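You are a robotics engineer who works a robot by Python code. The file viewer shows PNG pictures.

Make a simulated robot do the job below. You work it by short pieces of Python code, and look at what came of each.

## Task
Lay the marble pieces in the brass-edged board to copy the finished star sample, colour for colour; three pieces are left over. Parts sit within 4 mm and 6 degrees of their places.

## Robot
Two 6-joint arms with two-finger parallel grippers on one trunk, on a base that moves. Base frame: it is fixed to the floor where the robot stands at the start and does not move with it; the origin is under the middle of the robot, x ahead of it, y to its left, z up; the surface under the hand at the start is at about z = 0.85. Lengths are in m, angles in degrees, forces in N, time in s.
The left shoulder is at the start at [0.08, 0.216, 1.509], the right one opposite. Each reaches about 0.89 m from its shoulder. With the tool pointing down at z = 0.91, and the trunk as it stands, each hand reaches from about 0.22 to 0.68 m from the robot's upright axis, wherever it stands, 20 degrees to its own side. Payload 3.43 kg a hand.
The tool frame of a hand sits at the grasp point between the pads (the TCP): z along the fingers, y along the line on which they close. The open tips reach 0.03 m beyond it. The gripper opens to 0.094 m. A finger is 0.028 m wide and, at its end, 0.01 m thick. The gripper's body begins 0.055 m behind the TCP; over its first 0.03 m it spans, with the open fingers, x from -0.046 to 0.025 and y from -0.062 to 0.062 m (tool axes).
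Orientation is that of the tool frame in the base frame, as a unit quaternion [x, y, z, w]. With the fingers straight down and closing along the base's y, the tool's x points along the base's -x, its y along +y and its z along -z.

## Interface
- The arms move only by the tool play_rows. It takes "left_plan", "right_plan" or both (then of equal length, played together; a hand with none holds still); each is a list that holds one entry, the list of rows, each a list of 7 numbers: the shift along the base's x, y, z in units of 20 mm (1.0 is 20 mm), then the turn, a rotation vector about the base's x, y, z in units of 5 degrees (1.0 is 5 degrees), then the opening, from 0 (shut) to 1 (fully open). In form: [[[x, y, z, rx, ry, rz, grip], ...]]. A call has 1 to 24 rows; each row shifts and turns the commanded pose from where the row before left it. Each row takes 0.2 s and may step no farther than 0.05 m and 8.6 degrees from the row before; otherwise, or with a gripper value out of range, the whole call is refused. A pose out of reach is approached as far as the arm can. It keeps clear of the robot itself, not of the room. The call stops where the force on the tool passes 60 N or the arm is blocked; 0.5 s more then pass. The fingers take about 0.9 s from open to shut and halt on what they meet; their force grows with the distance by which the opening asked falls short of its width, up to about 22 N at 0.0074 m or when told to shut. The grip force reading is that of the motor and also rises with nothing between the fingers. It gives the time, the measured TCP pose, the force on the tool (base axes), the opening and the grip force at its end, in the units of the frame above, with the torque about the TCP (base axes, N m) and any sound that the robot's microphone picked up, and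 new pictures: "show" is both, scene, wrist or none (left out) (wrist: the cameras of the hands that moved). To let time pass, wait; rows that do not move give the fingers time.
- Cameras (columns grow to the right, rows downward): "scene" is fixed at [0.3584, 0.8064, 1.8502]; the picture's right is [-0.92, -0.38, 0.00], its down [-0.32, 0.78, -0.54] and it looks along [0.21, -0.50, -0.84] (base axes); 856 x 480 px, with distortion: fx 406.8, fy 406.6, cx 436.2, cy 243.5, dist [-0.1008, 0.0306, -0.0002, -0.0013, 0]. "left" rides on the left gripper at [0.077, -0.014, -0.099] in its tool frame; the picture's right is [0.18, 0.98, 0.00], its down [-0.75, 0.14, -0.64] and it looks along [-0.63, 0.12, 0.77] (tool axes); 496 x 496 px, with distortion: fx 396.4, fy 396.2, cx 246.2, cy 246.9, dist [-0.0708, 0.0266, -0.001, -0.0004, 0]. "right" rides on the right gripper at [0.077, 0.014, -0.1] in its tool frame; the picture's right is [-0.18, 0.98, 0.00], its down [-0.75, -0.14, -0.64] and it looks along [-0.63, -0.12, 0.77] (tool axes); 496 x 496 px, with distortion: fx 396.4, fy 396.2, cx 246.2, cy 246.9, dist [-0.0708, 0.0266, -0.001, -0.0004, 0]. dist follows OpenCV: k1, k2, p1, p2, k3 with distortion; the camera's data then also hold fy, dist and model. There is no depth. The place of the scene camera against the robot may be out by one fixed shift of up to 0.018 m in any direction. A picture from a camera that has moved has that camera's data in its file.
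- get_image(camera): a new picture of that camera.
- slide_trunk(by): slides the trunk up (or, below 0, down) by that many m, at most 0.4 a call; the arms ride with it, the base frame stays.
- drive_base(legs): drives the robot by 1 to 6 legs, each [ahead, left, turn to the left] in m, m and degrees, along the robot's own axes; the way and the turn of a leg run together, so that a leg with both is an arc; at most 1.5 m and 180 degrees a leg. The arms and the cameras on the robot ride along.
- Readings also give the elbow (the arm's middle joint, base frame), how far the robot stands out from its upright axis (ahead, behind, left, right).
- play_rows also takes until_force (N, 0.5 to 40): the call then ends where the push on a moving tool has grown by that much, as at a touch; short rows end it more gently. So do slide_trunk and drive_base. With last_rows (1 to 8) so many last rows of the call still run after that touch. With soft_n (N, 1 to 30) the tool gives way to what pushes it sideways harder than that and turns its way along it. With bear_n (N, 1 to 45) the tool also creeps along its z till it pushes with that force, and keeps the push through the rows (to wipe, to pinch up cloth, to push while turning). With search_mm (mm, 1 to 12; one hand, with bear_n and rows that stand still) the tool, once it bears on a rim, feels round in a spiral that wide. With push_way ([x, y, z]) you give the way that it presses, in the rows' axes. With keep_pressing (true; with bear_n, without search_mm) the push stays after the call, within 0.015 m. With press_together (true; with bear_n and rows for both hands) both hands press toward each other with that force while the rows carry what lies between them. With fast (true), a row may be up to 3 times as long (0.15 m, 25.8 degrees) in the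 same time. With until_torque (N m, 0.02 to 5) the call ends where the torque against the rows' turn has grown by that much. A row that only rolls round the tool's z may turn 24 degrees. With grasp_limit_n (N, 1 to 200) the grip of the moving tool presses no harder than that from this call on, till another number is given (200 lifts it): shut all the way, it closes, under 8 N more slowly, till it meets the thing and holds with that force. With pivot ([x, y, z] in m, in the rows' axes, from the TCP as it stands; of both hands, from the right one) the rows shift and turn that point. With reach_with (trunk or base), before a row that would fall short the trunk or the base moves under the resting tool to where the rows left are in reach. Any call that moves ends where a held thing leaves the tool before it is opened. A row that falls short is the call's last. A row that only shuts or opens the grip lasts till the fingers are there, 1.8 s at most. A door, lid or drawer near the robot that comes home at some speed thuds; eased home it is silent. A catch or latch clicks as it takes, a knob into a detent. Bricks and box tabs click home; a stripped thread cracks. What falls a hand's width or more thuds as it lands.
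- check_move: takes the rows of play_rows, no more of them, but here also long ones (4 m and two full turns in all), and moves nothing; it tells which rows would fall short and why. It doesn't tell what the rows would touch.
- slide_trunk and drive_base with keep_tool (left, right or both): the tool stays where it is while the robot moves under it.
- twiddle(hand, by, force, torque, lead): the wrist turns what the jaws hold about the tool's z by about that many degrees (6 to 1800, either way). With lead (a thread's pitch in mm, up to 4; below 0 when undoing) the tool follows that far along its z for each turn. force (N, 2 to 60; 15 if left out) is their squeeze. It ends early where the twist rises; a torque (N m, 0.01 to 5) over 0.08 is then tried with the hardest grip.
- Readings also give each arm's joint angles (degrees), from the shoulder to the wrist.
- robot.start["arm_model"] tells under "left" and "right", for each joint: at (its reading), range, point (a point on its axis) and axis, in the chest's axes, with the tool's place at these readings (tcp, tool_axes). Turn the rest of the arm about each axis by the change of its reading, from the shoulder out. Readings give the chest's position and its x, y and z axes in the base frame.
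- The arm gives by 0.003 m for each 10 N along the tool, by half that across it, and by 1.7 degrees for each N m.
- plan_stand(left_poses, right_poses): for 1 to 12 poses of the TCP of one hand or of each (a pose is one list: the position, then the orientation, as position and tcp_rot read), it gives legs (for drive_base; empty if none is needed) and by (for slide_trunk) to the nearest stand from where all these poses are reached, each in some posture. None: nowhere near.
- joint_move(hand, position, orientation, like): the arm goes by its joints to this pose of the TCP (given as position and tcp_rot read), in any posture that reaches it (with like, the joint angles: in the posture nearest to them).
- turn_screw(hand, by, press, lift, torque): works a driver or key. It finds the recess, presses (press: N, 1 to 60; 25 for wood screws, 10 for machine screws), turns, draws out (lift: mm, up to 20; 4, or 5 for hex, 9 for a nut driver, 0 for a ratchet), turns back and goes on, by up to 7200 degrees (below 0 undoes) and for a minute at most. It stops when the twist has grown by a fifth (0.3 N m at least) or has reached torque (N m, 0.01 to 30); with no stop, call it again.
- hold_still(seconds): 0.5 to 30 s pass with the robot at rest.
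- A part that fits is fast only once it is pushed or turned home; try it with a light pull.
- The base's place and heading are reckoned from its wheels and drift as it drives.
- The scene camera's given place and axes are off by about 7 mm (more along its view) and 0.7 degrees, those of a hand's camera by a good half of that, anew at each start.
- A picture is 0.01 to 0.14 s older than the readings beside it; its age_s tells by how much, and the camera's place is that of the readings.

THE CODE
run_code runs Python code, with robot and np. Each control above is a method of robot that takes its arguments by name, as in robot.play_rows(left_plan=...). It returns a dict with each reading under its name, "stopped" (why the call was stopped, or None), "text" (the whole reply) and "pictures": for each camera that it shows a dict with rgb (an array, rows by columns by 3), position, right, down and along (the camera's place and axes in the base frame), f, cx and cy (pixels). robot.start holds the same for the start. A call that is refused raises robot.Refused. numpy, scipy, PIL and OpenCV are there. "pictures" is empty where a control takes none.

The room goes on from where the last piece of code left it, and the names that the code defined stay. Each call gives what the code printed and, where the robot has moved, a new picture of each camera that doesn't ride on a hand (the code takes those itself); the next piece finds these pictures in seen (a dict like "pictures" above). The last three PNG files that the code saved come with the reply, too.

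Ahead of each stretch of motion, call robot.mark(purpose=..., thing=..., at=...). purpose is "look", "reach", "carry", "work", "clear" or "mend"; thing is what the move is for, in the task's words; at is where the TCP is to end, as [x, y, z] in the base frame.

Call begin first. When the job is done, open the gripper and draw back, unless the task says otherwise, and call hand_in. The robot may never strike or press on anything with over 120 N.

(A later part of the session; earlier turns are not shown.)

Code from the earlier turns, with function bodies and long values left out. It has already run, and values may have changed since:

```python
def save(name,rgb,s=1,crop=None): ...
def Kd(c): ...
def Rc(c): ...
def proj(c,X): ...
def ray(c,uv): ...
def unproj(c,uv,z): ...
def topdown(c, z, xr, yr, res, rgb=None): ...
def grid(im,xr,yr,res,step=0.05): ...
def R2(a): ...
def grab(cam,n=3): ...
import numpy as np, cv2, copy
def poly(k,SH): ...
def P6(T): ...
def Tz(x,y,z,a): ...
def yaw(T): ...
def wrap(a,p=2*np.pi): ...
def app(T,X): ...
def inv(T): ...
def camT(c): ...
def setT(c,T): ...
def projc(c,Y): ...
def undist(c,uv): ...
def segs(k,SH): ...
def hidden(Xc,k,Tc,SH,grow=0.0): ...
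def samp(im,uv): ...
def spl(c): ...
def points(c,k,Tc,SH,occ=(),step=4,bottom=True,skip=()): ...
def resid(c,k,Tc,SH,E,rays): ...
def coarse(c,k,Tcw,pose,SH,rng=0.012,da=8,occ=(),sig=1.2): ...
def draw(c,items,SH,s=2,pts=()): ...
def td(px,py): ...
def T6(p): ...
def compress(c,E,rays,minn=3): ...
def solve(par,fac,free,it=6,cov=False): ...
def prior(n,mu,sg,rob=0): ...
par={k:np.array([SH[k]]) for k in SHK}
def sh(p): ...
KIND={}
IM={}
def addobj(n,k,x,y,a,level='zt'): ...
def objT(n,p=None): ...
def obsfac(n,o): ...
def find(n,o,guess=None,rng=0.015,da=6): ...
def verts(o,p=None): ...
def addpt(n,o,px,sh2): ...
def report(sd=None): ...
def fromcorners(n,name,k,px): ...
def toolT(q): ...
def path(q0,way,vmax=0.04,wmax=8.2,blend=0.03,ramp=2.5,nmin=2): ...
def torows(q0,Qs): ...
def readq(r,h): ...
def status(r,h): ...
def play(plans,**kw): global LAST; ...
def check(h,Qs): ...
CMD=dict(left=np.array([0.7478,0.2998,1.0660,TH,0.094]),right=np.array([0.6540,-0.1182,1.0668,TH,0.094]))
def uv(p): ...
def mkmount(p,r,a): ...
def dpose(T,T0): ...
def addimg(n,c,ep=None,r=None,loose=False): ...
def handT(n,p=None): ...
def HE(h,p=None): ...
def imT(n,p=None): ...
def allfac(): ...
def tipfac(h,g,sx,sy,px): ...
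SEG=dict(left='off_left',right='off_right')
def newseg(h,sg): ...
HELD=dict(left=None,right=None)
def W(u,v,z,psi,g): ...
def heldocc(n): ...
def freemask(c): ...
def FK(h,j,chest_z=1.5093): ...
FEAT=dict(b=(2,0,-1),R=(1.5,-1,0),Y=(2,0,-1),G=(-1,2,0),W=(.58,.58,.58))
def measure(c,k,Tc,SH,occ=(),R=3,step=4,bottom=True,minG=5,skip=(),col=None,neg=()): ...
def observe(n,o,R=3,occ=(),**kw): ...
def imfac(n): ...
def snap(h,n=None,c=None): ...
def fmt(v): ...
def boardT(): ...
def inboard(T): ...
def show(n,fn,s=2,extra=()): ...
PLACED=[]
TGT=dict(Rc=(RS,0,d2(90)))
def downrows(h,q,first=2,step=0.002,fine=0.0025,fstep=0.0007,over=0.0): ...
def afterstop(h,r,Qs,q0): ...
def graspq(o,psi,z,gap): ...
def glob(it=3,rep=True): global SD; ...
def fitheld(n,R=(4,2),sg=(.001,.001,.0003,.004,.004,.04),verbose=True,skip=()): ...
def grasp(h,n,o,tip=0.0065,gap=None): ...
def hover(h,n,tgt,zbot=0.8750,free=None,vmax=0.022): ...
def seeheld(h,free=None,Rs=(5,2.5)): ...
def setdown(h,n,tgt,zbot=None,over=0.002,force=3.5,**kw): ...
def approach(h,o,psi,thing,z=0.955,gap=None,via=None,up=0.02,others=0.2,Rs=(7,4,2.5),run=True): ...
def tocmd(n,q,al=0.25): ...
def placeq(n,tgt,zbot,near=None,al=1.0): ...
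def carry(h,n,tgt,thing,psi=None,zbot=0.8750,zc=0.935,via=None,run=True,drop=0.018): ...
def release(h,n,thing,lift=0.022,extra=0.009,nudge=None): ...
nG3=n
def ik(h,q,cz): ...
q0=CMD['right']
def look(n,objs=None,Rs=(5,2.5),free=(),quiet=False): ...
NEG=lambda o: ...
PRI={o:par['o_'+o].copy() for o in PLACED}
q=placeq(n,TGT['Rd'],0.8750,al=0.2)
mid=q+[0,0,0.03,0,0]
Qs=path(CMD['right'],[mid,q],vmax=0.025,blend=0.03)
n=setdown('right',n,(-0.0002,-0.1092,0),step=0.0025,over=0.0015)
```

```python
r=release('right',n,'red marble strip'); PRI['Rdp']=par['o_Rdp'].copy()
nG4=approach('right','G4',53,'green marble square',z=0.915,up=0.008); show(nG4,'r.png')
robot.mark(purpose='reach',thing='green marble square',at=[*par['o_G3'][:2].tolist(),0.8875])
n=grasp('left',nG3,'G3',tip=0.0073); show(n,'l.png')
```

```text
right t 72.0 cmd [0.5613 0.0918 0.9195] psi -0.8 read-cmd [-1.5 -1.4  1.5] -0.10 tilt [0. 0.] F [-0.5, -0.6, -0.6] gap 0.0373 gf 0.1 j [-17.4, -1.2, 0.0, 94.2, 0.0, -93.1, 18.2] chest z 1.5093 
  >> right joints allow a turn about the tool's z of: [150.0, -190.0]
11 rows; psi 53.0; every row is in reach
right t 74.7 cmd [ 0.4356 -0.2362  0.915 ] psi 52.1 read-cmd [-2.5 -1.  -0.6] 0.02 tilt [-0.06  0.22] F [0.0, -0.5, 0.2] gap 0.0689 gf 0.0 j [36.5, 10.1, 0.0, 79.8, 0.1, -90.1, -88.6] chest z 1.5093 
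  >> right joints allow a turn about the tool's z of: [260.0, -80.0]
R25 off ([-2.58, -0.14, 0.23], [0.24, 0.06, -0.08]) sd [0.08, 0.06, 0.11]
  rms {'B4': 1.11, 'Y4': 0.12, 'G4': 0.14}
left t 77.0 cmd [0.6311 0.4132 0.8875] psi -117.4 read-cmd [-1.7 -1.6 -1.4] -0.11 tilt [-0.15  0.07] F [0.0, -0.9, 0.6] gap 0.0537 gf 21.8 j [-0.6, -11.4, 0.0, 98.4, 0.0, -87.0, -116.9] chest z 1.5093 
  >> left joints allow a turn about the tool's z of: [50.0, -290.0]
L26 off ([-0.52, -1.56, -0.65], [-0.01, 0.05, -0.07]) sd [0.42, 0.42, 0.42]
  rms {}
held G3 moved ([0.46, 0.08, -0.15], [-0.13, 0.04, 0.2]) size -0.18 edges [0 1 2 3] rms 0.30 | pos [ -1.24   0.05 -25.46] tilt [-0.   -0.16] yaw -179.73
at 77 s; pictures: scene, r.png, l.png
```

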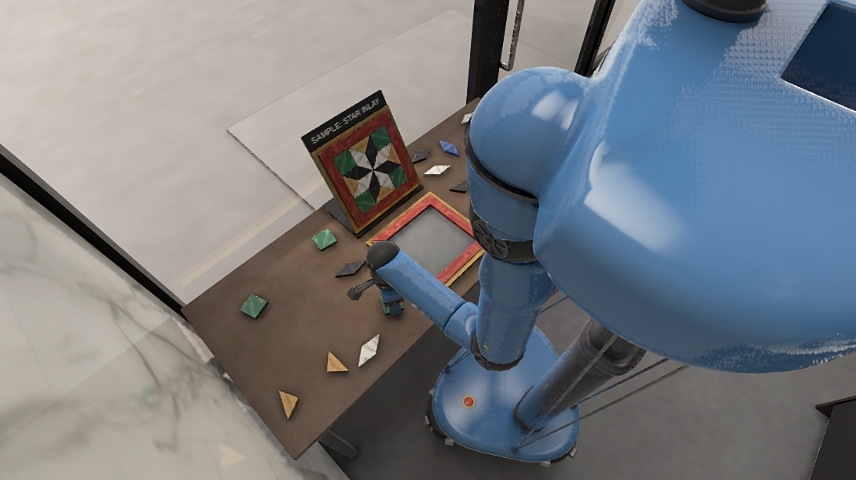

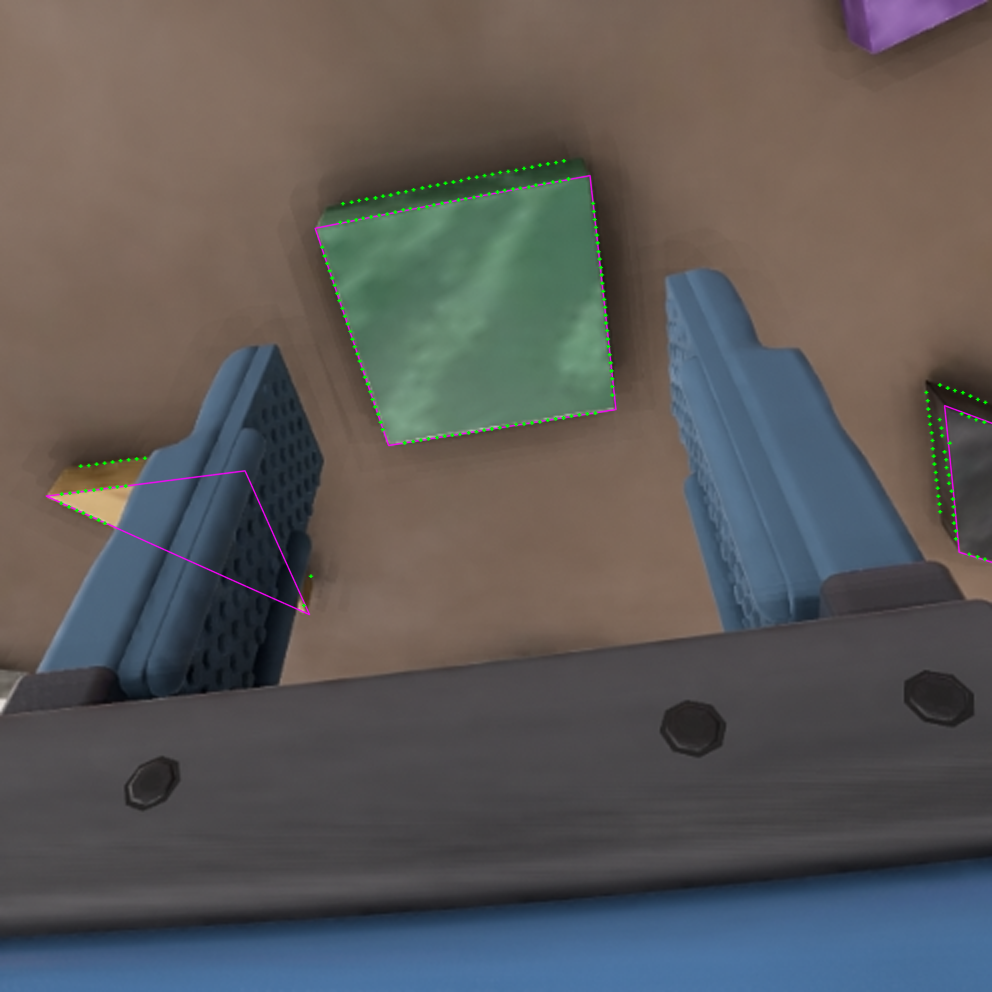

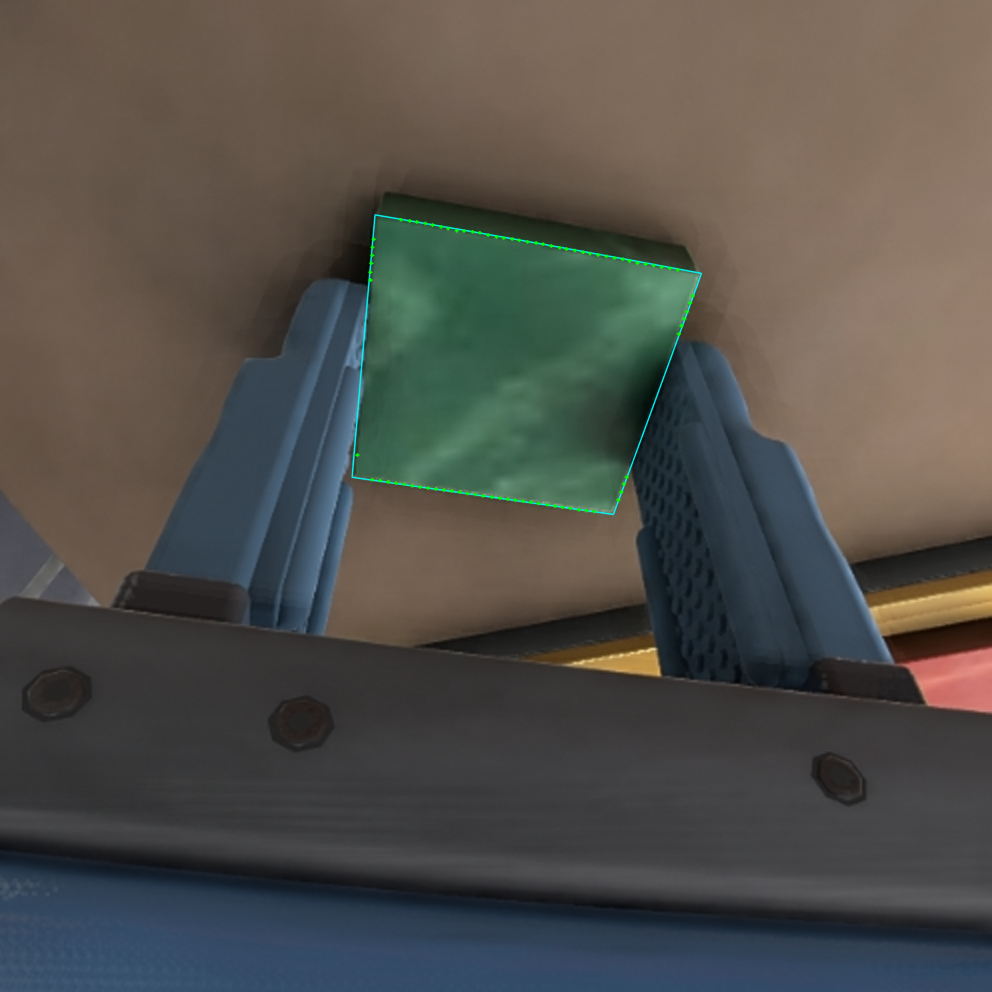

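```python
lib6=r'''
def P2(k,p): return poly(k,sh(par))@R2(p[2]).T+p[:2]
def bp(o): B=inv(boardT())@objT(o); return np.r_[B[:2,3],yaw(B)]
def sep(A,B):
    best=-9
    for P,Q in((A,B),(B,A)):
        e=np.roll(P,-1,0)-P; nn=np.c_[e[:,1],-e[:,0]]/np.linalg.norm(e,axis=1)[:,None]
        best=max(best,((Q[None]-P[:,None])*nn[:,None]).sum(2).min(1).max())
    return best
def gaps(k,p,skip=None):
    A=P2(k,np.array(p)); g={o:sep(A,P2(KIND[o],bp(o))) for o in PLACED if o!=skip}
    return {o:round(float(v*1000),2) for o,v in g.items() if v<0.006}
def heldp(n):
    B=inv(boardT())@handT(n)@HELD[IM[n]['c']['cam']][1]; return np.r_[B[:2,3],yaw(B)]
def stripat(dirn): return max([o for o in PLACED if KIND[o]=='R'],key=lambda o:bp(o)[:2]@dirn)
def inner(o):
    p=bp(o); nn=R2(p[2])@[0,-1]; return nn,nn@p[:2]-par['Wr'][0]/2,p[2]
def sqtarget(su,sv,g):
    (n1,d1,a1),(n2,d2_,a2)=inner(stripat([su,0])),inner(stripat([0,sv])); h=par['Ws'][0]/2
    return np.r_[np.linalg.solve([n1,n2],[d1-g-h,d2_-g-h]),(wrap(a1,np.pi/2)+wrap(a2,np.pi/2))/2]
def insert(h,n,t_in,t_end,clear=0.0010,force=4.0):
    """enter at t_in, slide to t_end once in; the tips stop just over the neighbours' tops"""
    top=par['zf'][0]+par['t'][0]; Th=HELD[h][1]; depth=0.03-Th[2,3]
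    zend=top+clear+depth-par['t'][0]
    qa=placeq(n,t_in,top+0.0015); qb=placeq(n,t_in,top-0.002); qc=placeq(n,t_end,zend); c=CMD[h].copy()
    print('step mm',((qa-c)[:3]*1000).round(2),'deg %.2f'%np.degrees(qa[3]-c[3]),'underside to %.4f'%zend)
    if qa[2]>c[2]-0.0006: qa[2]=c[2]-0.0006
    L=lambda a,b,m:[a+(b-a)*(i+1)/m for i in range(m)]
    big=np.linalg.norm((qa-c)[:2])>0.0008 or abs(qa[3]-c[3])>0.008
    Qs=np.array(L(c,qa,3 if big else 2)+L(qa,qb,3)+L(qb,qc,3))
    r=play({h:Qs},until_force=force)
    if r['stopped']: afterstop(h,r,Qs,c)
    m=seeheld(h); print('gaps',gaps(KIND[HELD[h][0]],heldp(m))); return m
'''
open('lib6.py','w').write(lib6); exec(lib6)
n=carry('left',n,sqtarget(-1,1,0.0015),'green marble square',psi=-90,zc=0.925); print(gaps('S',heldp(n)),{o:inboard(objT(o)).tolist() for o in PLACED}); show(n,'l.png')
```

```text
9 rows; psi -90.3; every row is in reach
left t 79.1 cmd [0.5654 0.2786 0.912 ] psi -91.3 read-cmd [-2.3 -0.5  0.1] 0.02 tilt [-0.1  -0.06] F [0.2, -0.1, 0.0] gap 0.0537 gf 21.8 j [-29.5, -7.7, 0.0, 99.4, 0.1, -91.7, -61.8] chest z 1.5093 
  >> left joints allow a turn about the tool's z of: [110.0, -230.0]
held G3 moved ([0.36, -0.09, -0.16], [-0.18, 0.08, 0.46]) size -0.24 edges [0 1 2 3] rms 0.19 | pos [ -1.13   0.23 -25.48] tilt [-0.04 -0.21] yaw -179.47
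L27 off ([-1.41, -0.04, -0.01], [-0.04, 0.06, -0.03]) sd [0.1, 0.06, 0.13]
  rms {'board': 0.07, 'Rbp': 0.54, 'Rap': 0.19, 'Rcp': 0.04}
held at [-68.07  66.04  90.22] underside 0.8751 tilt [-0.12  0.16] tips 0.8820
{'Rbp': 1.03, 'Rap': -0.44} {'Rcp': [109.32, -0.48, 89.94], 'Rbp': [0.79, 108.6, -179.98], 'Rap': [-109.08, 0.22, -89.96], 'Rdp': [-0.49, -109.82, 0.02]}
at 79 s; pictures: scene, l.png
```

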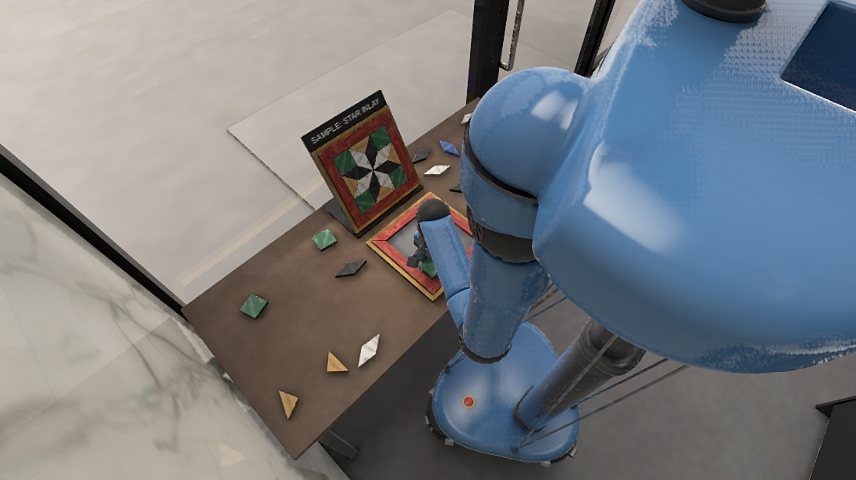

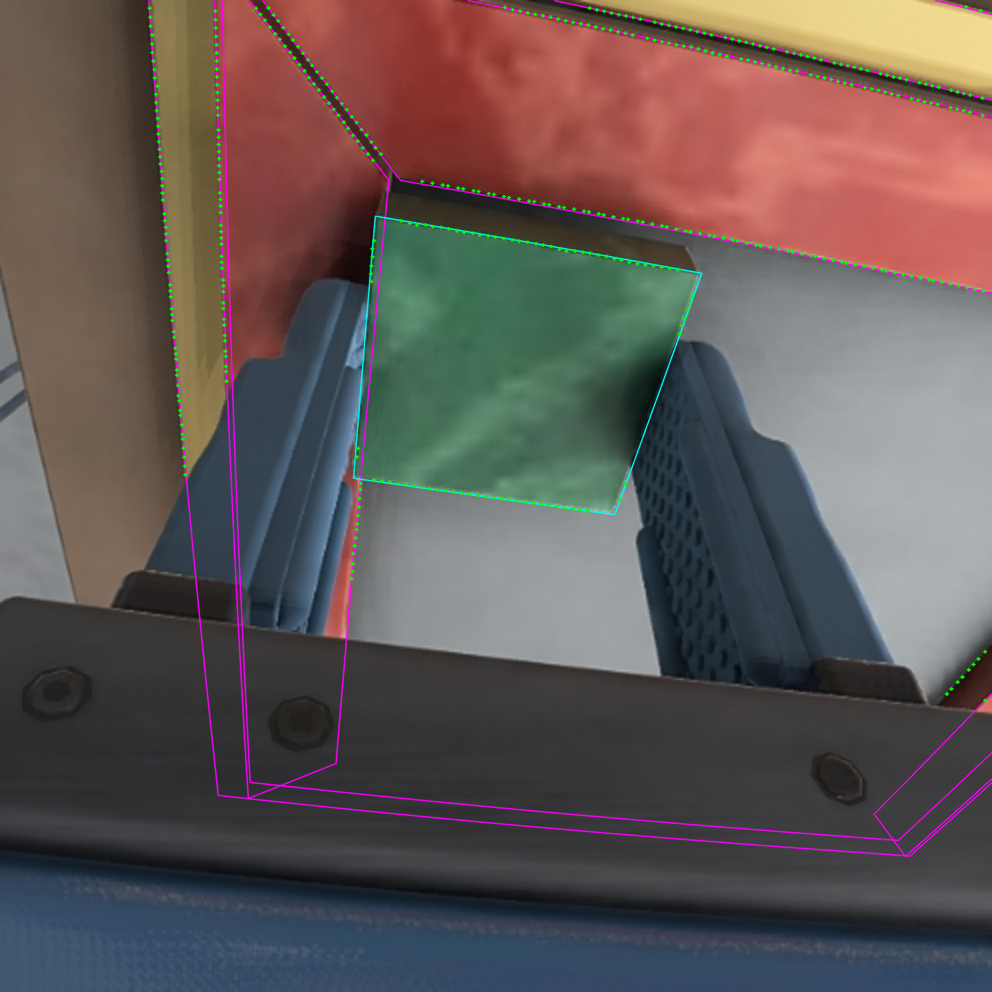

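```python
n=insert('left',n,sqtarget(-1,1,0.0015),sqtarget(-1,1,0.0005)); show(n,'l.png')
```

```text
step mm [ 1.57 -1.06 -2.01] deg -0.19 underside to 0.8657
left t 81.3 cmd [0.5664 0.2789 0.9026] psi -91.4 read-cmd [-1.1 -1.4 -0.3] 0.21 tilt [-0.1  -0.06] F [0.0, 0.1, -0.8] gap 0.0537 gf 21.9 j [-29.3, -7.2, 0.0, 97.1, 0.1, -90.0, -62.0] chest z 1.5093 
  >> left joints allow a turn about the tool's z of: [110.0, -230.0]
held G3 moved ([0.42, -0.1, -0.19], [-0.11, 0.19, 0.31]) size -0.29 edges [0 1 2 3] rms 0.20 | pos [ -1.19   0.23 -25.5 ] tilt [-0.15 -0.14] yaw -179.62
L28 off ([-0.51, -1.2, -0.35], [0.05, 0.12, 0.11]) sd [0.08, 0.04, 0.13]
  rms {'board': 0.25, 'Rbp': 0.47, 'Rap': 1.04, 'Rcp': 0.19}
held at [-65.99  66.02  90.03] underside 0.8654 tilt [0.05 0.14] tips 0.8723
gaps {'Rbp': 1.1, 'Rap': 1.74}
at 81 s; pictures: scene, l.png
```

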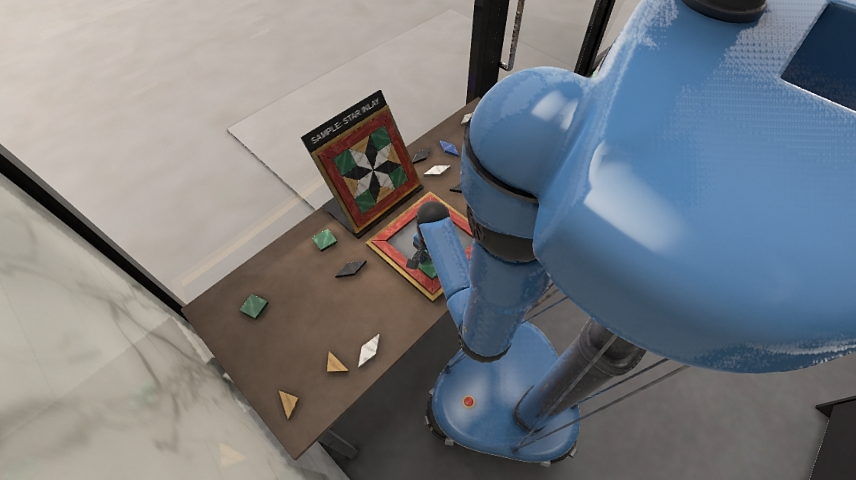

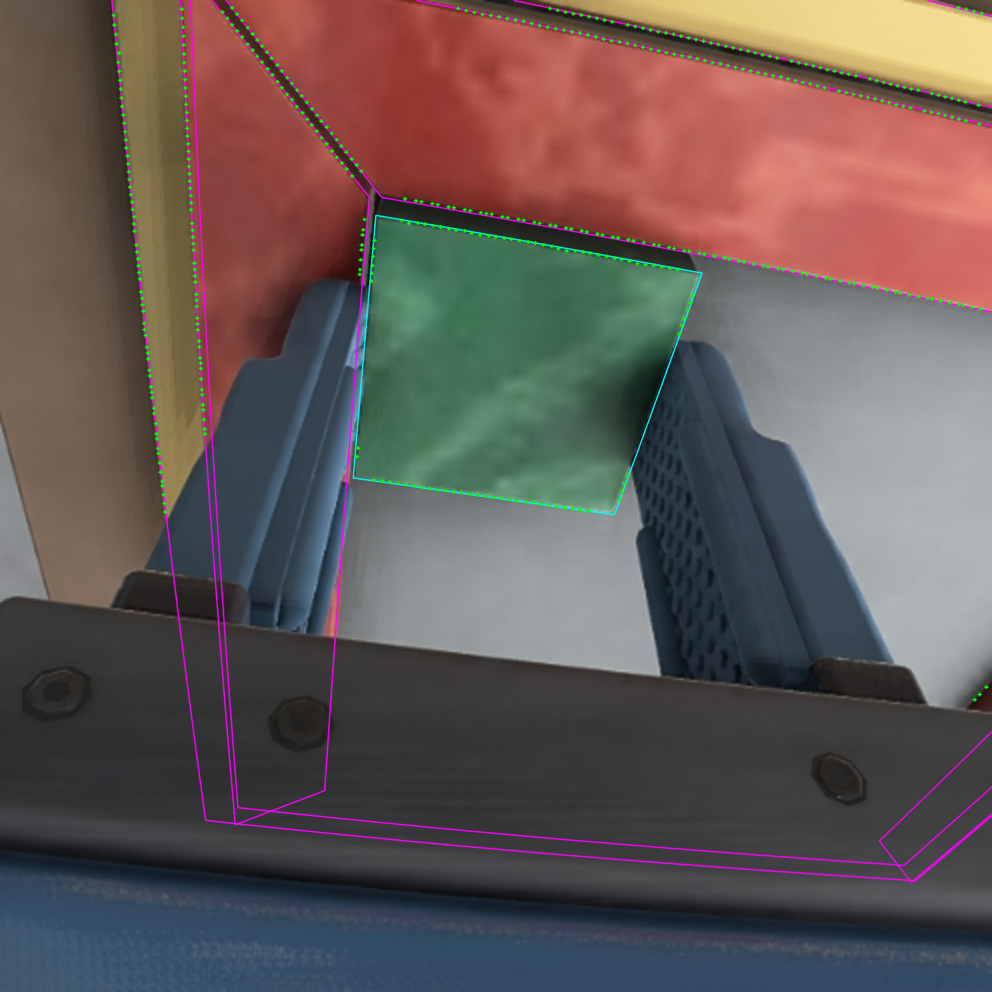

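```python
def slide(h,n,tgt,gain=1.0):
    T=handT(n)@HELD[h][1]; q=placeq(n,tgt,T[2,3]-par['t'][0]); c=CMD[h].copy(); q=c+(q-c)*gain; print('slide mm (u,v)',(R2(-par['o_board'][2])@(q-c)[:2]*1000).round(2),'deg %.2f'%np.degrees(q[3]-c[3]))
    r=play({h:np.array([(c+q)/2,q])}); m=seeheld(h); print('gaps',gaps(KIND[HELD[h][0]],heldp(m))); return m
n=slide('left',n,sqtarget(-1,1,0.0003)); show(n,'l.png'); print({o:inboard(objT(o)).tolist() for o in PLACED})
```

```text
slide mm (u,v) [-1.45  0.82] deg -0.03
left t 81.8 cmd [0.5654 0.2802 0.9026] psi -91.5 read-cmd [-0.8 -1.9 -1.4] 0.24 tilt [-0.1  -0.06] F [-0.2, 0.0, -1.2] gap 0.0533 gf 22.3 j [-29.3, -7.5, 0.0, 97.4, 0.1, -90.0, -61.9] chest z 1.5093 
  >> left joints allow a turn about the tool's z of: [110.0, -230.0]
held G3 moved ([0.43, 0.18, -0.07], [-0.22, -0.21, 0.34]) size +0.01 edges [0 1 2 3] rms 0.15 | pos [ -1.21  -0.05 -25.38] tilt [ 0.26 -0.24] yaw -179.59
L29 off ([-0.7, -1.47, -0.48], [-0.03, 0.09, 0.13]) sd [0.08, 0.04, 0.2]
  rms {'board': 0.23, 'Rbp': 0.37, 'Rap': 0.35}
held at [-67.76  66.51  90.04] underside 0.8654 tilt [-0.23 -0.11] tips 0.8722
gaps {'Rbp': 0.61, 'Rap': -0.02}
{'Rcp': [109.34, -0.48, 89.94], 'Rbp': [0.87, 108.64, -179.93], 'Rap': [-109.13, 0.27, -89.97], 'Rdp': [-0.49, -109.82, 0.02]}
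at 82 s; pictures: scene, l.png
```

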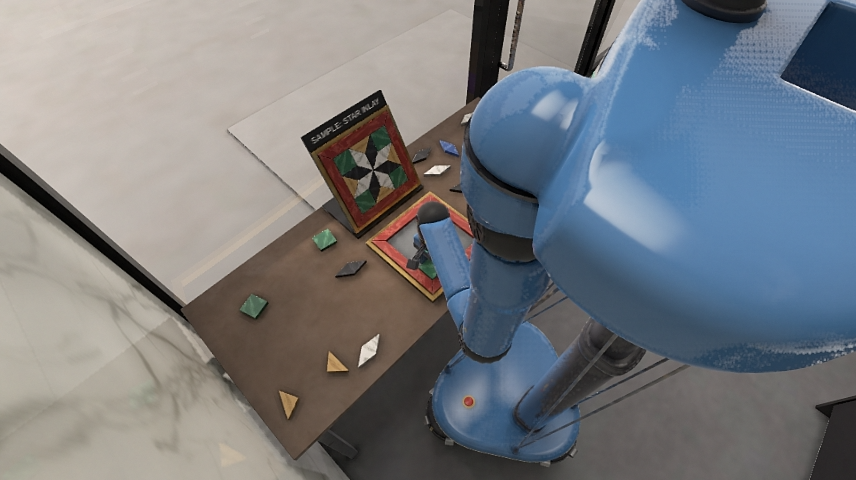

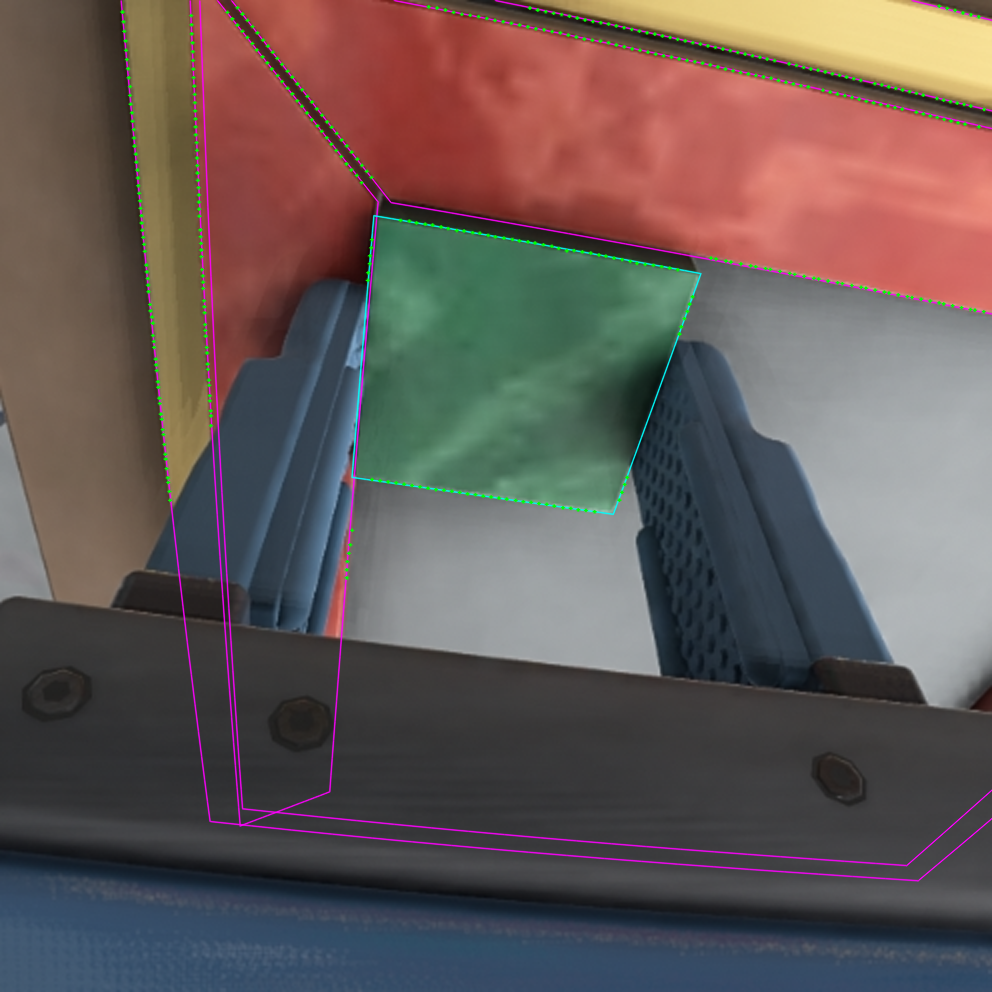

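```python
def letgo(h,n,thing,extra=0.008,lift=0.020,nudge=None):
    o=HELD[h][0]; r=release(h,n,thing,lift=lift,extra=extra,nudge=nudge); new=o+'p'; PRI[new]=par['o_'+new].copy(); p0=bp(new)
    m=snap(h); look(m,free=PLACED); print(new,'at',inboard(objT(new)),'moved',((bp(new)-p0)[:2]*1000).round(2),'gaps',gaps(KIND[new],bp(new),new)); flat(m,new); return m
def flat(m,o):
    if o not in IM[m]['obs']: print('not seen'); return
    c=IM[m]['c']; E,ry,w=IM[m]['obs'][o][:3]; T0=inv(imT(m))@objT(o); p={'d':np.zeros(6)}; S=sh(par)
    cost,sd=solve(p,[(lambda p:resid(c,KIND[o],T0@T6(p['d']),S,E,ry)*w,['d'],2.5),prior('d',np.zeros(6),[.005]*3+[.1]*3)],['d'],5,True)
    print('free fit',o,fmt(p['d']),'edges',np.unique(E))
n=letgo('left',n,'green marble square'); show(n,'l.png'); save('r.png',IM[n]['c']['rgb'],3,(80,0,410,330))
```

```text
left t 83.4 cmd [0.5654 0.2802 0.9226] psi -91.5 read-cmd [-0.6 -0.8 -0.4] 0.24 tilt [-0.1  -0.06] F [-0.5, 0.1, 0.2] gap 0.0624 gf 0.0 j [-29.2, -7.9, 0.0, 101.3, 0.1, -93.5, -62.0] chest z 1.5093 
  >> left joints allow a turn about the tool's z of: [110.0, -230.0]
L30 off ([-0.5, -0.63, -0.34], [0.05, 0.2, 0.11]) sd [0.07, 0.05, 0.1]
  rms {'board': 0.3, 'Rcp': 0.22, 'Rbp': 0.41, 'Rap': 0.55, 'G3p': 0.26}
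G3p at [-66.92  66.23  89.82] moved [ 0.84 -0.28] gaps {'Rbp': 0.79, 'Rap': 0.75}
free fit G3p ([-0.32, -0.07, -0.72], [-0.12, 0.21, 0.04]) edges [0 1 2 3]
at 83 s; pictures: scene, l.png, r.png
```

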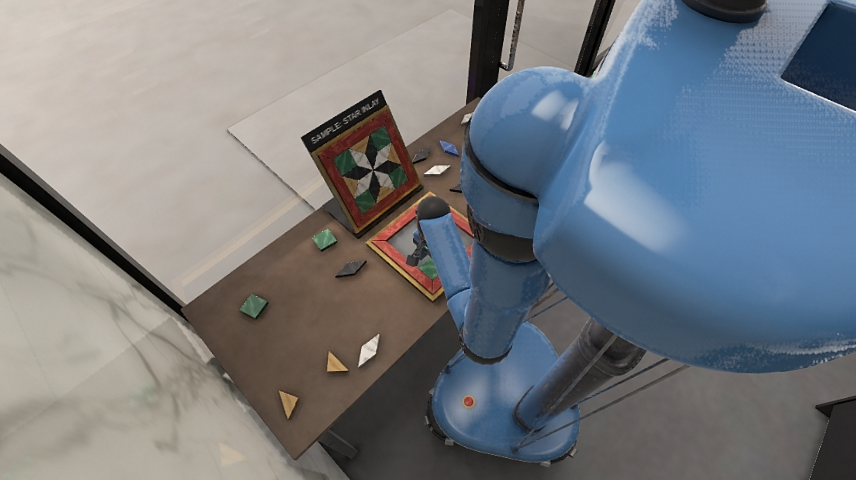

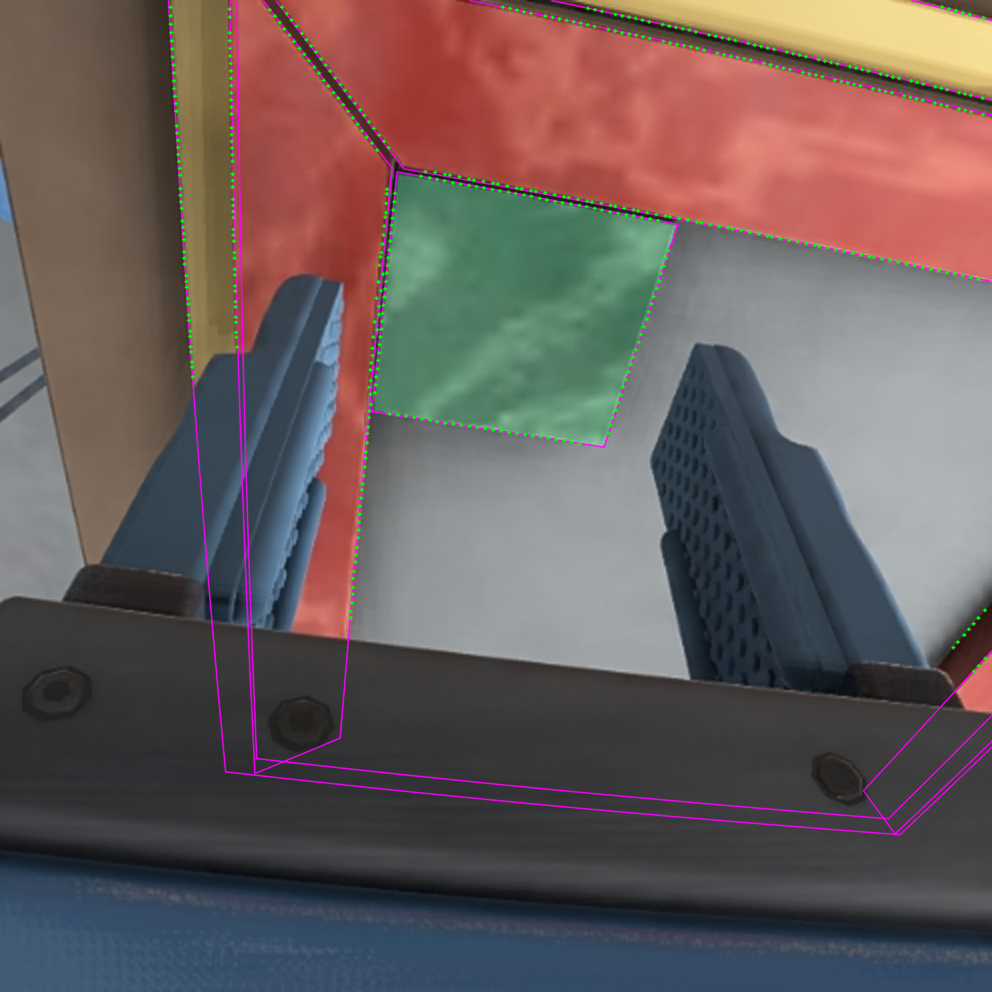

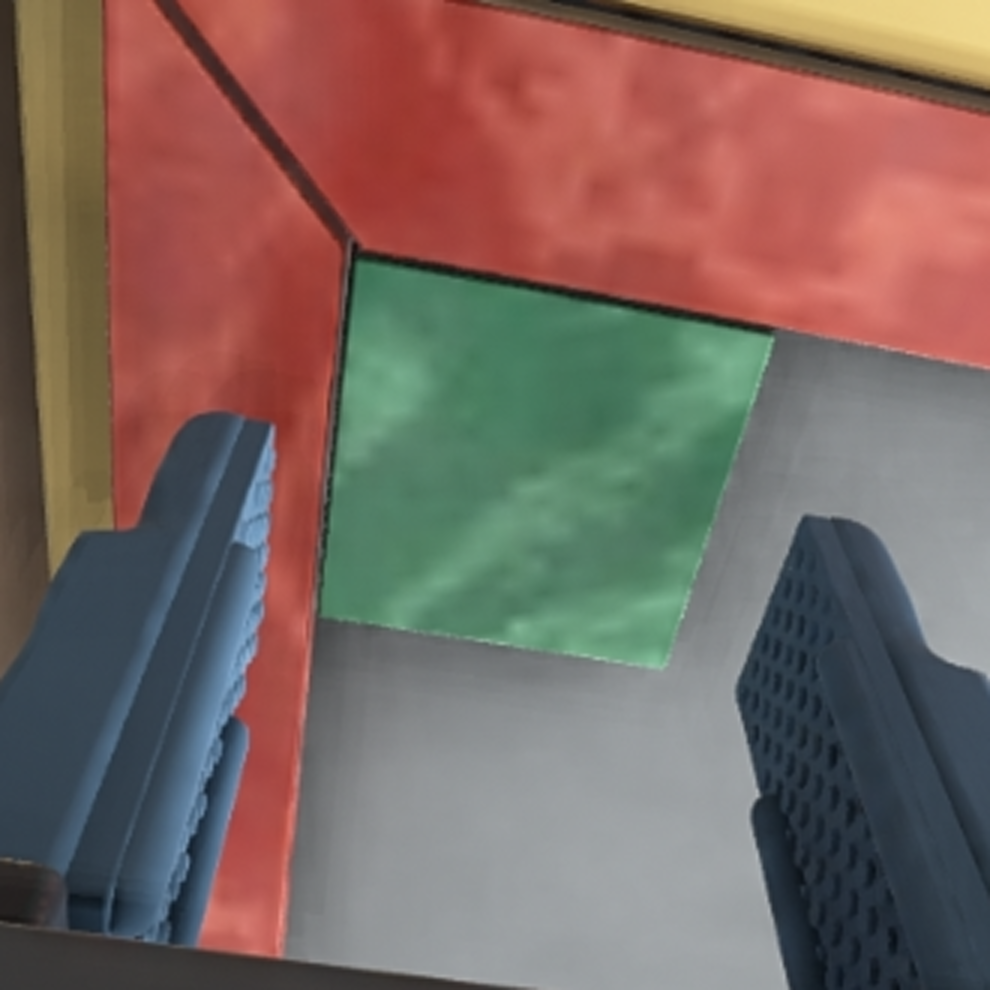

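```python
robot.mark(purpose='reach',thing='green marble square',at=[*par['o_G2'][:2].tolist(),0.8875])
r=robot.slide_trunk(by=-0.11,keep_tool='both'); LAST=r
for h in CMD: status(r,h); newseg(h,[.002]*3+[.003]*3)
print(r['chest position'],r['robot x, y, heading'])
for h,o,ps in [('left','G2',-99),('left','G1',-72),('right','B2',0),('right','W4',0)]:
    q=graspq(o,ps,0.8875,0.06); print(o,check(h,np.array([q+[0,0,0.03,0,0],q])))
n=snap('left'); look(n,Rs=(7,4,2.5),free=[]); m=snap('right'); look(m,['G4','Y4'],Rs=(7,4,2.5)); nG4=m
```

```text
left t 85.6 cmd [0.5654 0.2802 0.9226] psi -91.5 read-cmd [-0.7 -0.4 -0.1] 0.24 tilt [-0.1  -0.06] F [0.5, 0.3, -0.2] gap 0.0624 gf 0.1 j [-29.2, -5.7, 0.0, 119.0, 0.1, -113.2, -62.0] chest z 1.3994 
right t 85.6 cmd [ 0.4356 -0.2362  0.915 ] psi 52.1 read-cmd [-2.7 -2.2  1. ] 0.02 tilt [0.08 0.14] F [0.1, -0.7, 0.4] gap 0.0689 gf 0.0 j [36.4, 11.0, 0.0, 98.0, 0.1, -109.2, -88.4] chest z 1.3994 
[0.2178, 0.3465, 1.3994] [0.2178, 0.3473, -21.7]
G2 every row is in reach
G1 every row is in reach
B2 every row is in reach
W4 every row is in reach
L31 off ([-0.02, -1.11, 0.41], [-0.01, 0.15, 0.1]) sd [0.05, 0.04, 0.09]
  rms {'board': 0.37, 'Rbp': 0.48, 'Rap': 0.61, 'G3p': 0.34, 'Rcp': 0.21}
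R32 off ([-1.65, -0.9, 0.43], [0.16, 0.03, -0.1]) sd [0.07, 0.06, 0.13]
  rms {'G4': 0.16, 'Y4': 0.14}
at 86 s; pictures: scene
```

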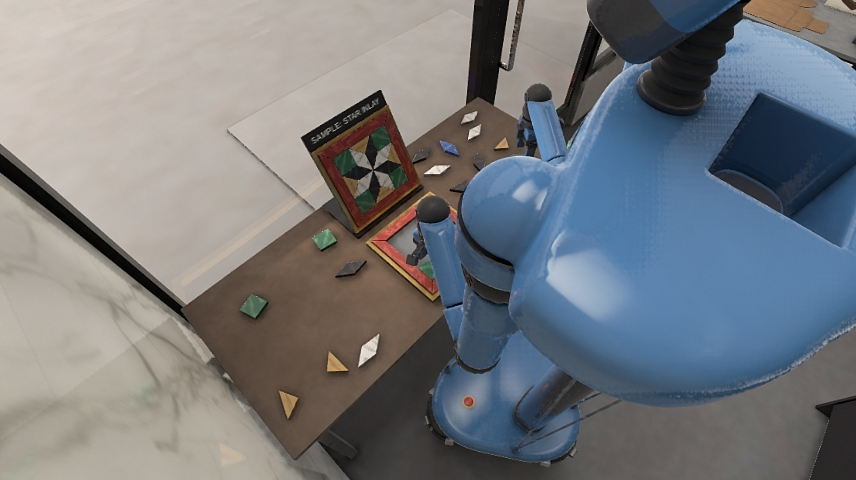

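```python
nG2=approach('left','G2',-99,'green marble square',z=0.915,up=0,via=[W(0.10,0.215,0.922,-97,0.067)],others=0.15); show(nG2,'l.png')
robot.mark(purpose='reach',thing='green marble square',at=[*par['o_G4'][:2].tolist(),0.8875])
n=grasp('right',nG4,'G4',tip=0.0073)
assert abs(LAST['right_finger_gap']-0.0536)<0.001
n=carry('right',n,sqtarget(-1,-1,0.0015),'green marble square',psi=90,zc=0.925); print(gaps('S',heldp(n)),{o:inboard(objT(o)).tolist() for o in PLACED}); show(n,'r.png')
```

```text
11 rows; psi -99.0; every row is in reach
left t 88.2 cmd [0.901  0.2982 0.915 ] psi -100.0 read-cmd [-0.7 -1.9 -1.4] -0.22 tilt [-0.1  -0.06] F [-1.0, -0.8, 0.3] gap 0.0683 gf 0.0 j [-1.0, 38.5, 0.0, 54.4, -0.1, -93.0, -99.2] chest z 1.3994 
  >> left joints allow a turn about the tool's z of: [70.0, -270.0]
L33 off ([-0.31, -1.5, -1.04], [0.05, 0.07, -0.2]) sd [0.08, 0.09, 0.15]
  rms {'G2': 0.41}
right t 90.5 cmd [ 0.4366 -0.2357  0.8873] psi 52.0 read-cmd [-3.8 -0.9 -0.1] -0.05 tilt [0. 0.] F [0.1, 0.2, 0.2] gap 0.053 gf 22.2 j [36.4, 10.1, 0.0, 94.0, 0.0, -104.0, -88.4] chest z 1.3994 
  >> right joints allow a turn about the tool's z of: [260.0, -80.0]
R34 off ([-2.87, -1.26, -1.08], [-0.06, -0.02, -0.06]) sd [0.31, 0.2, 0.26]
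  rms {'Y4': 0.11}
held G4 moved ([0.05, 0.21, -0.08], [-0.0, -0.19, 0.02]) size -0.07 edges [0 1 2 3] rms 0.07 | pos [  2.07  -0.04 -24.76] tilt [-0.2  -0.06] yaw 0.06
16 rows; psi 90.0; every row is in reach
right t 94.0 cmd [0.5152 0.1545 0.9112] psi 89.1 read-cmd [-2.  -2.6  0.4] -0.04 tilt [ 0.13 -0.19] F [-0.7, 0.1, -1.2] gap 0.053 gf 22.3 j [-28.6, -7.0, 0.0, 118.2, -0.1, -111.0, -60.6] chest z 1.3994 
  >> right joints allow a turn about the tool's z of: [230.0, -110.0]
held G4 moved ([0.07, 0.44, 0.1], [-0.27, 0.1, -0.11]) size +0.32 edges [0 1 2 3] rms 0.15 | pos [  2.1    0.18 -24.59] tilt [0.09 0.22] yaw -0.06
R35 off ([-2.01, -1.71, 0.63], [-0.11, -0.2, 0.04]) sd [0.08, 0.07, 0.13]
  rms {'board': 1.45, 'Rap': 1.03, 'Rdp': 0.36, 'Rcp': 0.07}
held at [-66.93 -68.66  90.01] underside 0.8758 tilt [-0.37  0.27] tips 0.8818
{'Rap': 1.05, 'Rdp': -0.69} {'Rcp': [109.4, -0.52, 89.93], 'Rbp': [0.89, 108.62, -179.94], 'Rap': [-109.35, 0.27, -90.06], 'Rdp': [1.11, -109.35, 0.04], 'G3p': [-66.92, 66.23, 89.82]}
at 94 s; pictures: scene, l.png, r.png
```

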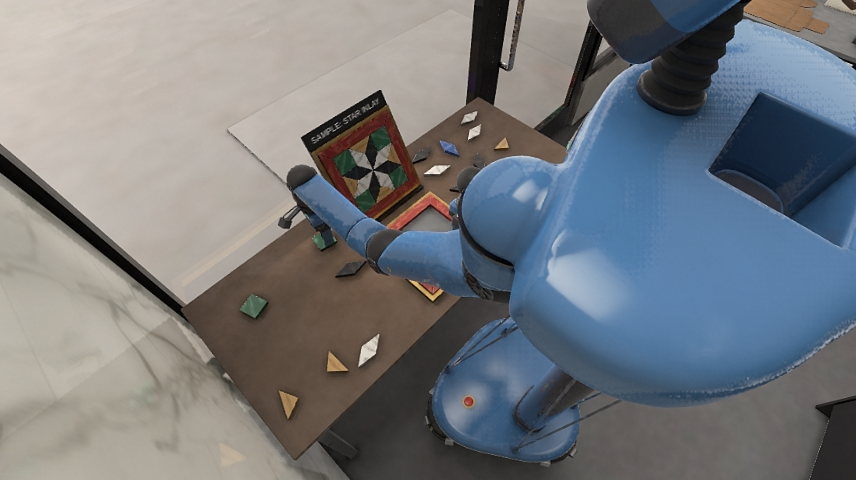

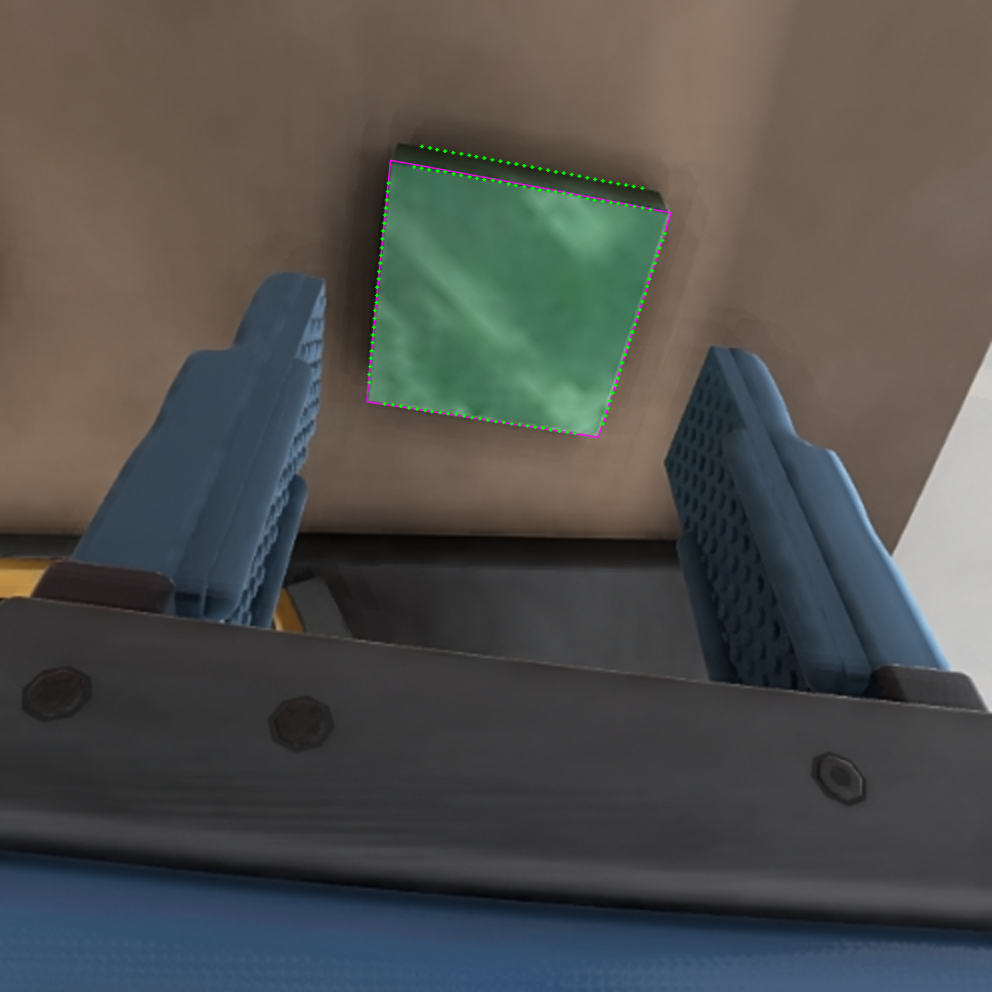

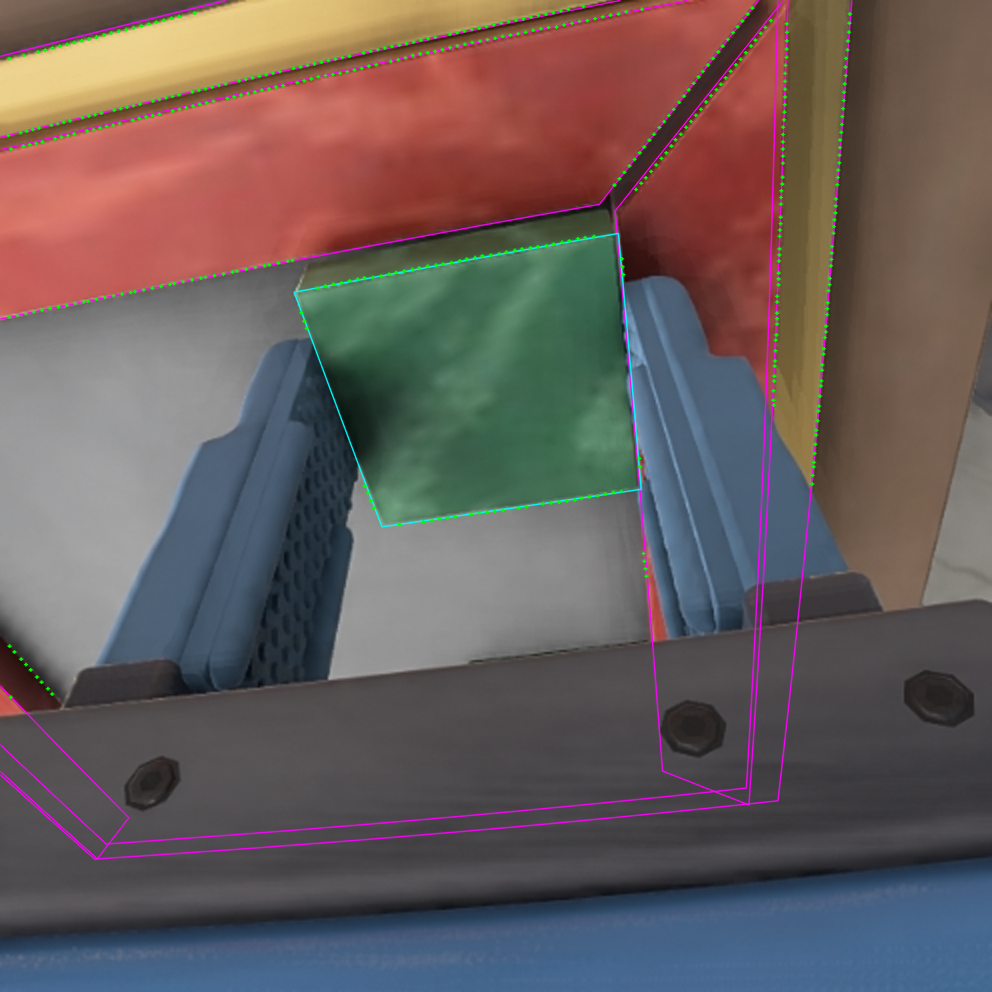

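```python
def look(n,objs=None,Rs=(5,2.5),free=(),quiet=False):
    h=IM[n]['c']['cam']; ho=heldocc(n); objs=objs or ['board']+PLACED
    for R in Rs:
        Wc=inv(imT(n)); occ0=[(p,(KIND[p],Wc@objT(p),0.0)) for p in PLACED]; cu=uv(imT(n)[:2,3])
        for o in objs:
            occ=ho+[t for p,t in occ0 if p!=o]; skip=()
            if o=='board': skip=tuple(i for i,s in enumerate([cu[0],cu[1],-cu[0],-cu[1]]) if s<0.135)
            elif o in PLACED and KIND[o]=='R': skip=(7,)
            observe(n,o,R=R,occ=occ,bottom=(R<3 and o!='board'),skip=skip,**({'neg':NEG(o)} if o[0]=='B' and o in PLACED else {}))
        fo=[o for o in free if o in IM[n]['obs']]
        F=[obsfac(n,o) for o in IM[n]['obs']]+imfac(n)+[obsfac(m,o) for o in fo for m in IM if m!=n and o in IM[m]['obs']]+[prior('o_'+o,PRI.get(o,par['o_'+o].copy()),[.0008,.0008,.012] if o in PRI else [.003,.003,.05],3) for o in fo]
        cost,sd=solve(par,F,['i_'+n]+['o_'+o for o in fo],5,True)
    if not quiet:
        print(n,'off',fmt(par['i_'+n]),'sd',fmt(sd['i_'+n])[0])
        print('  rms',{o:round(float(np.sqrt(np.mean((obsfac(n,o)[0](par)/IM[n]['obs'][o][2])**2))),2) for o in IM[n]['obs']})
look(n,free=PLACED); glob(3); look(n,free=PLACED); fitheld(n); print(heldp(n)*1000,gaps('S',heldp(n)))
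LAST=robot.hold_still(seconds=0.6); status(LAST,'right')
n=seeheld('right'); print(gaps('S',heldp(n)),{o:inboard(objT(o)).tolist() for o in PLACED})
for h in SEG: print(h,fmt(par[SEG[h]]))
```

```text
R35 off ([-2.01, -1.71, 0.63], [-0.11, -0.2, 0.04]) sd [0.08, 0.07, 0.13]
  rms {'board': 1.44, 'Rap': 1.02, 'Rdp': 0.34, 'Rcp': 0.08}
cost 1016.5
Wd [37.5] ; Ws [53.81] ; Ht [37.73] ; Wr [28.83] ; Lr [244.45] ; t [11.41] ; Si [124.72] ; So [136.6] ; hb [4.3] ; zt [849.87] ; zf [859.1] ; 
he_left [-2.43 -0.67  1.14] [ 0.154 -0.31  -0.05 ] 
he_right [ 2.21 -1.73  2.25] [-0.167  0.134  0.149] 
he_scene [-8.86 -6.18 -6.99] [0.333 1.597 0.894] 
ep0 [-0.0042 -0.0025 -0.0082] board [0.6019 0.1924] -22.56
R35 off ([-2.4, -1.89, 0.27], [-0.1, -0.19, -0.01]) sd [0.08, 0.06, 0.13]
  rms {'board': 0.12, 'Rap': 0.6, 'Rdp': 0.11, 'Rcp': 0.07}
held G4 moved ([-0.03, 0.43, 0.08], [-0.26, 0.11, -0.07]) size +0.29 edges [0 1 2 3] rms 0.14 | pos [  1.99   0.17 -24.61] tilt [0.1 0.2] yaw -0.03
[ -67.14543522  -68.95272796 1570.41310053] {'Rap': 1.36, 'Rdp': -0.89}
right t 94.6 cmd [0.5152 0.1545 0.9112] psi 89.1 read-cmd [-1.8 -2.6  0.5] -0.04 tilt [ 0.13 -0.19] F [-0.5, 0.2, -1.0] gap 0.053 gf 22.1 j [-28.5, -6.9, 0.0, 118.2, -0.1, -111.1, -60.6] chest z 1.3994 
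held G4 moved ([-0.04, 0.49, 0.11], [-0.28, 0.21, -0.13]) size +0.36 edges [0 1 2 3] rms 0.15 | pos [  1.99   0.23 -24.58] tilt [0.2  0.22] yaw -0.08
R36 off ([-2.15, -1.97, 0.41], [-0.11, -0.14, -0.05]) sd [0.08, 0.05, 0.12]
  rms {'board': 1.59, 'Rap': 0.19, 'Rdp': 0.12, 'Rcp': 0.05}
held at [-66.97 -68.95  89.89] underside 0.8756 tilt [-0.27  0.37] tips 0.8816
{'Rap': 1.55, 'Rdp': -0.92} {'Rcp': [109.75, -0.74, 89.94], 'Rbp': [0.27, 108.67, 179.88], 'Rap': [-109.79, 0.77, -90.05], 'Rdp': [0.47, -109.32, 0.12], 'G3p': [-67.17, 66.37, 89.8]}
left ([-0.44, -1.14, -0.73], [-0.01, 0.08, -0.02])
right ([-2.56, -1.47, -0.12], [-0.0, -0.05, -0.04])
at 95 s; pictures: scene
```

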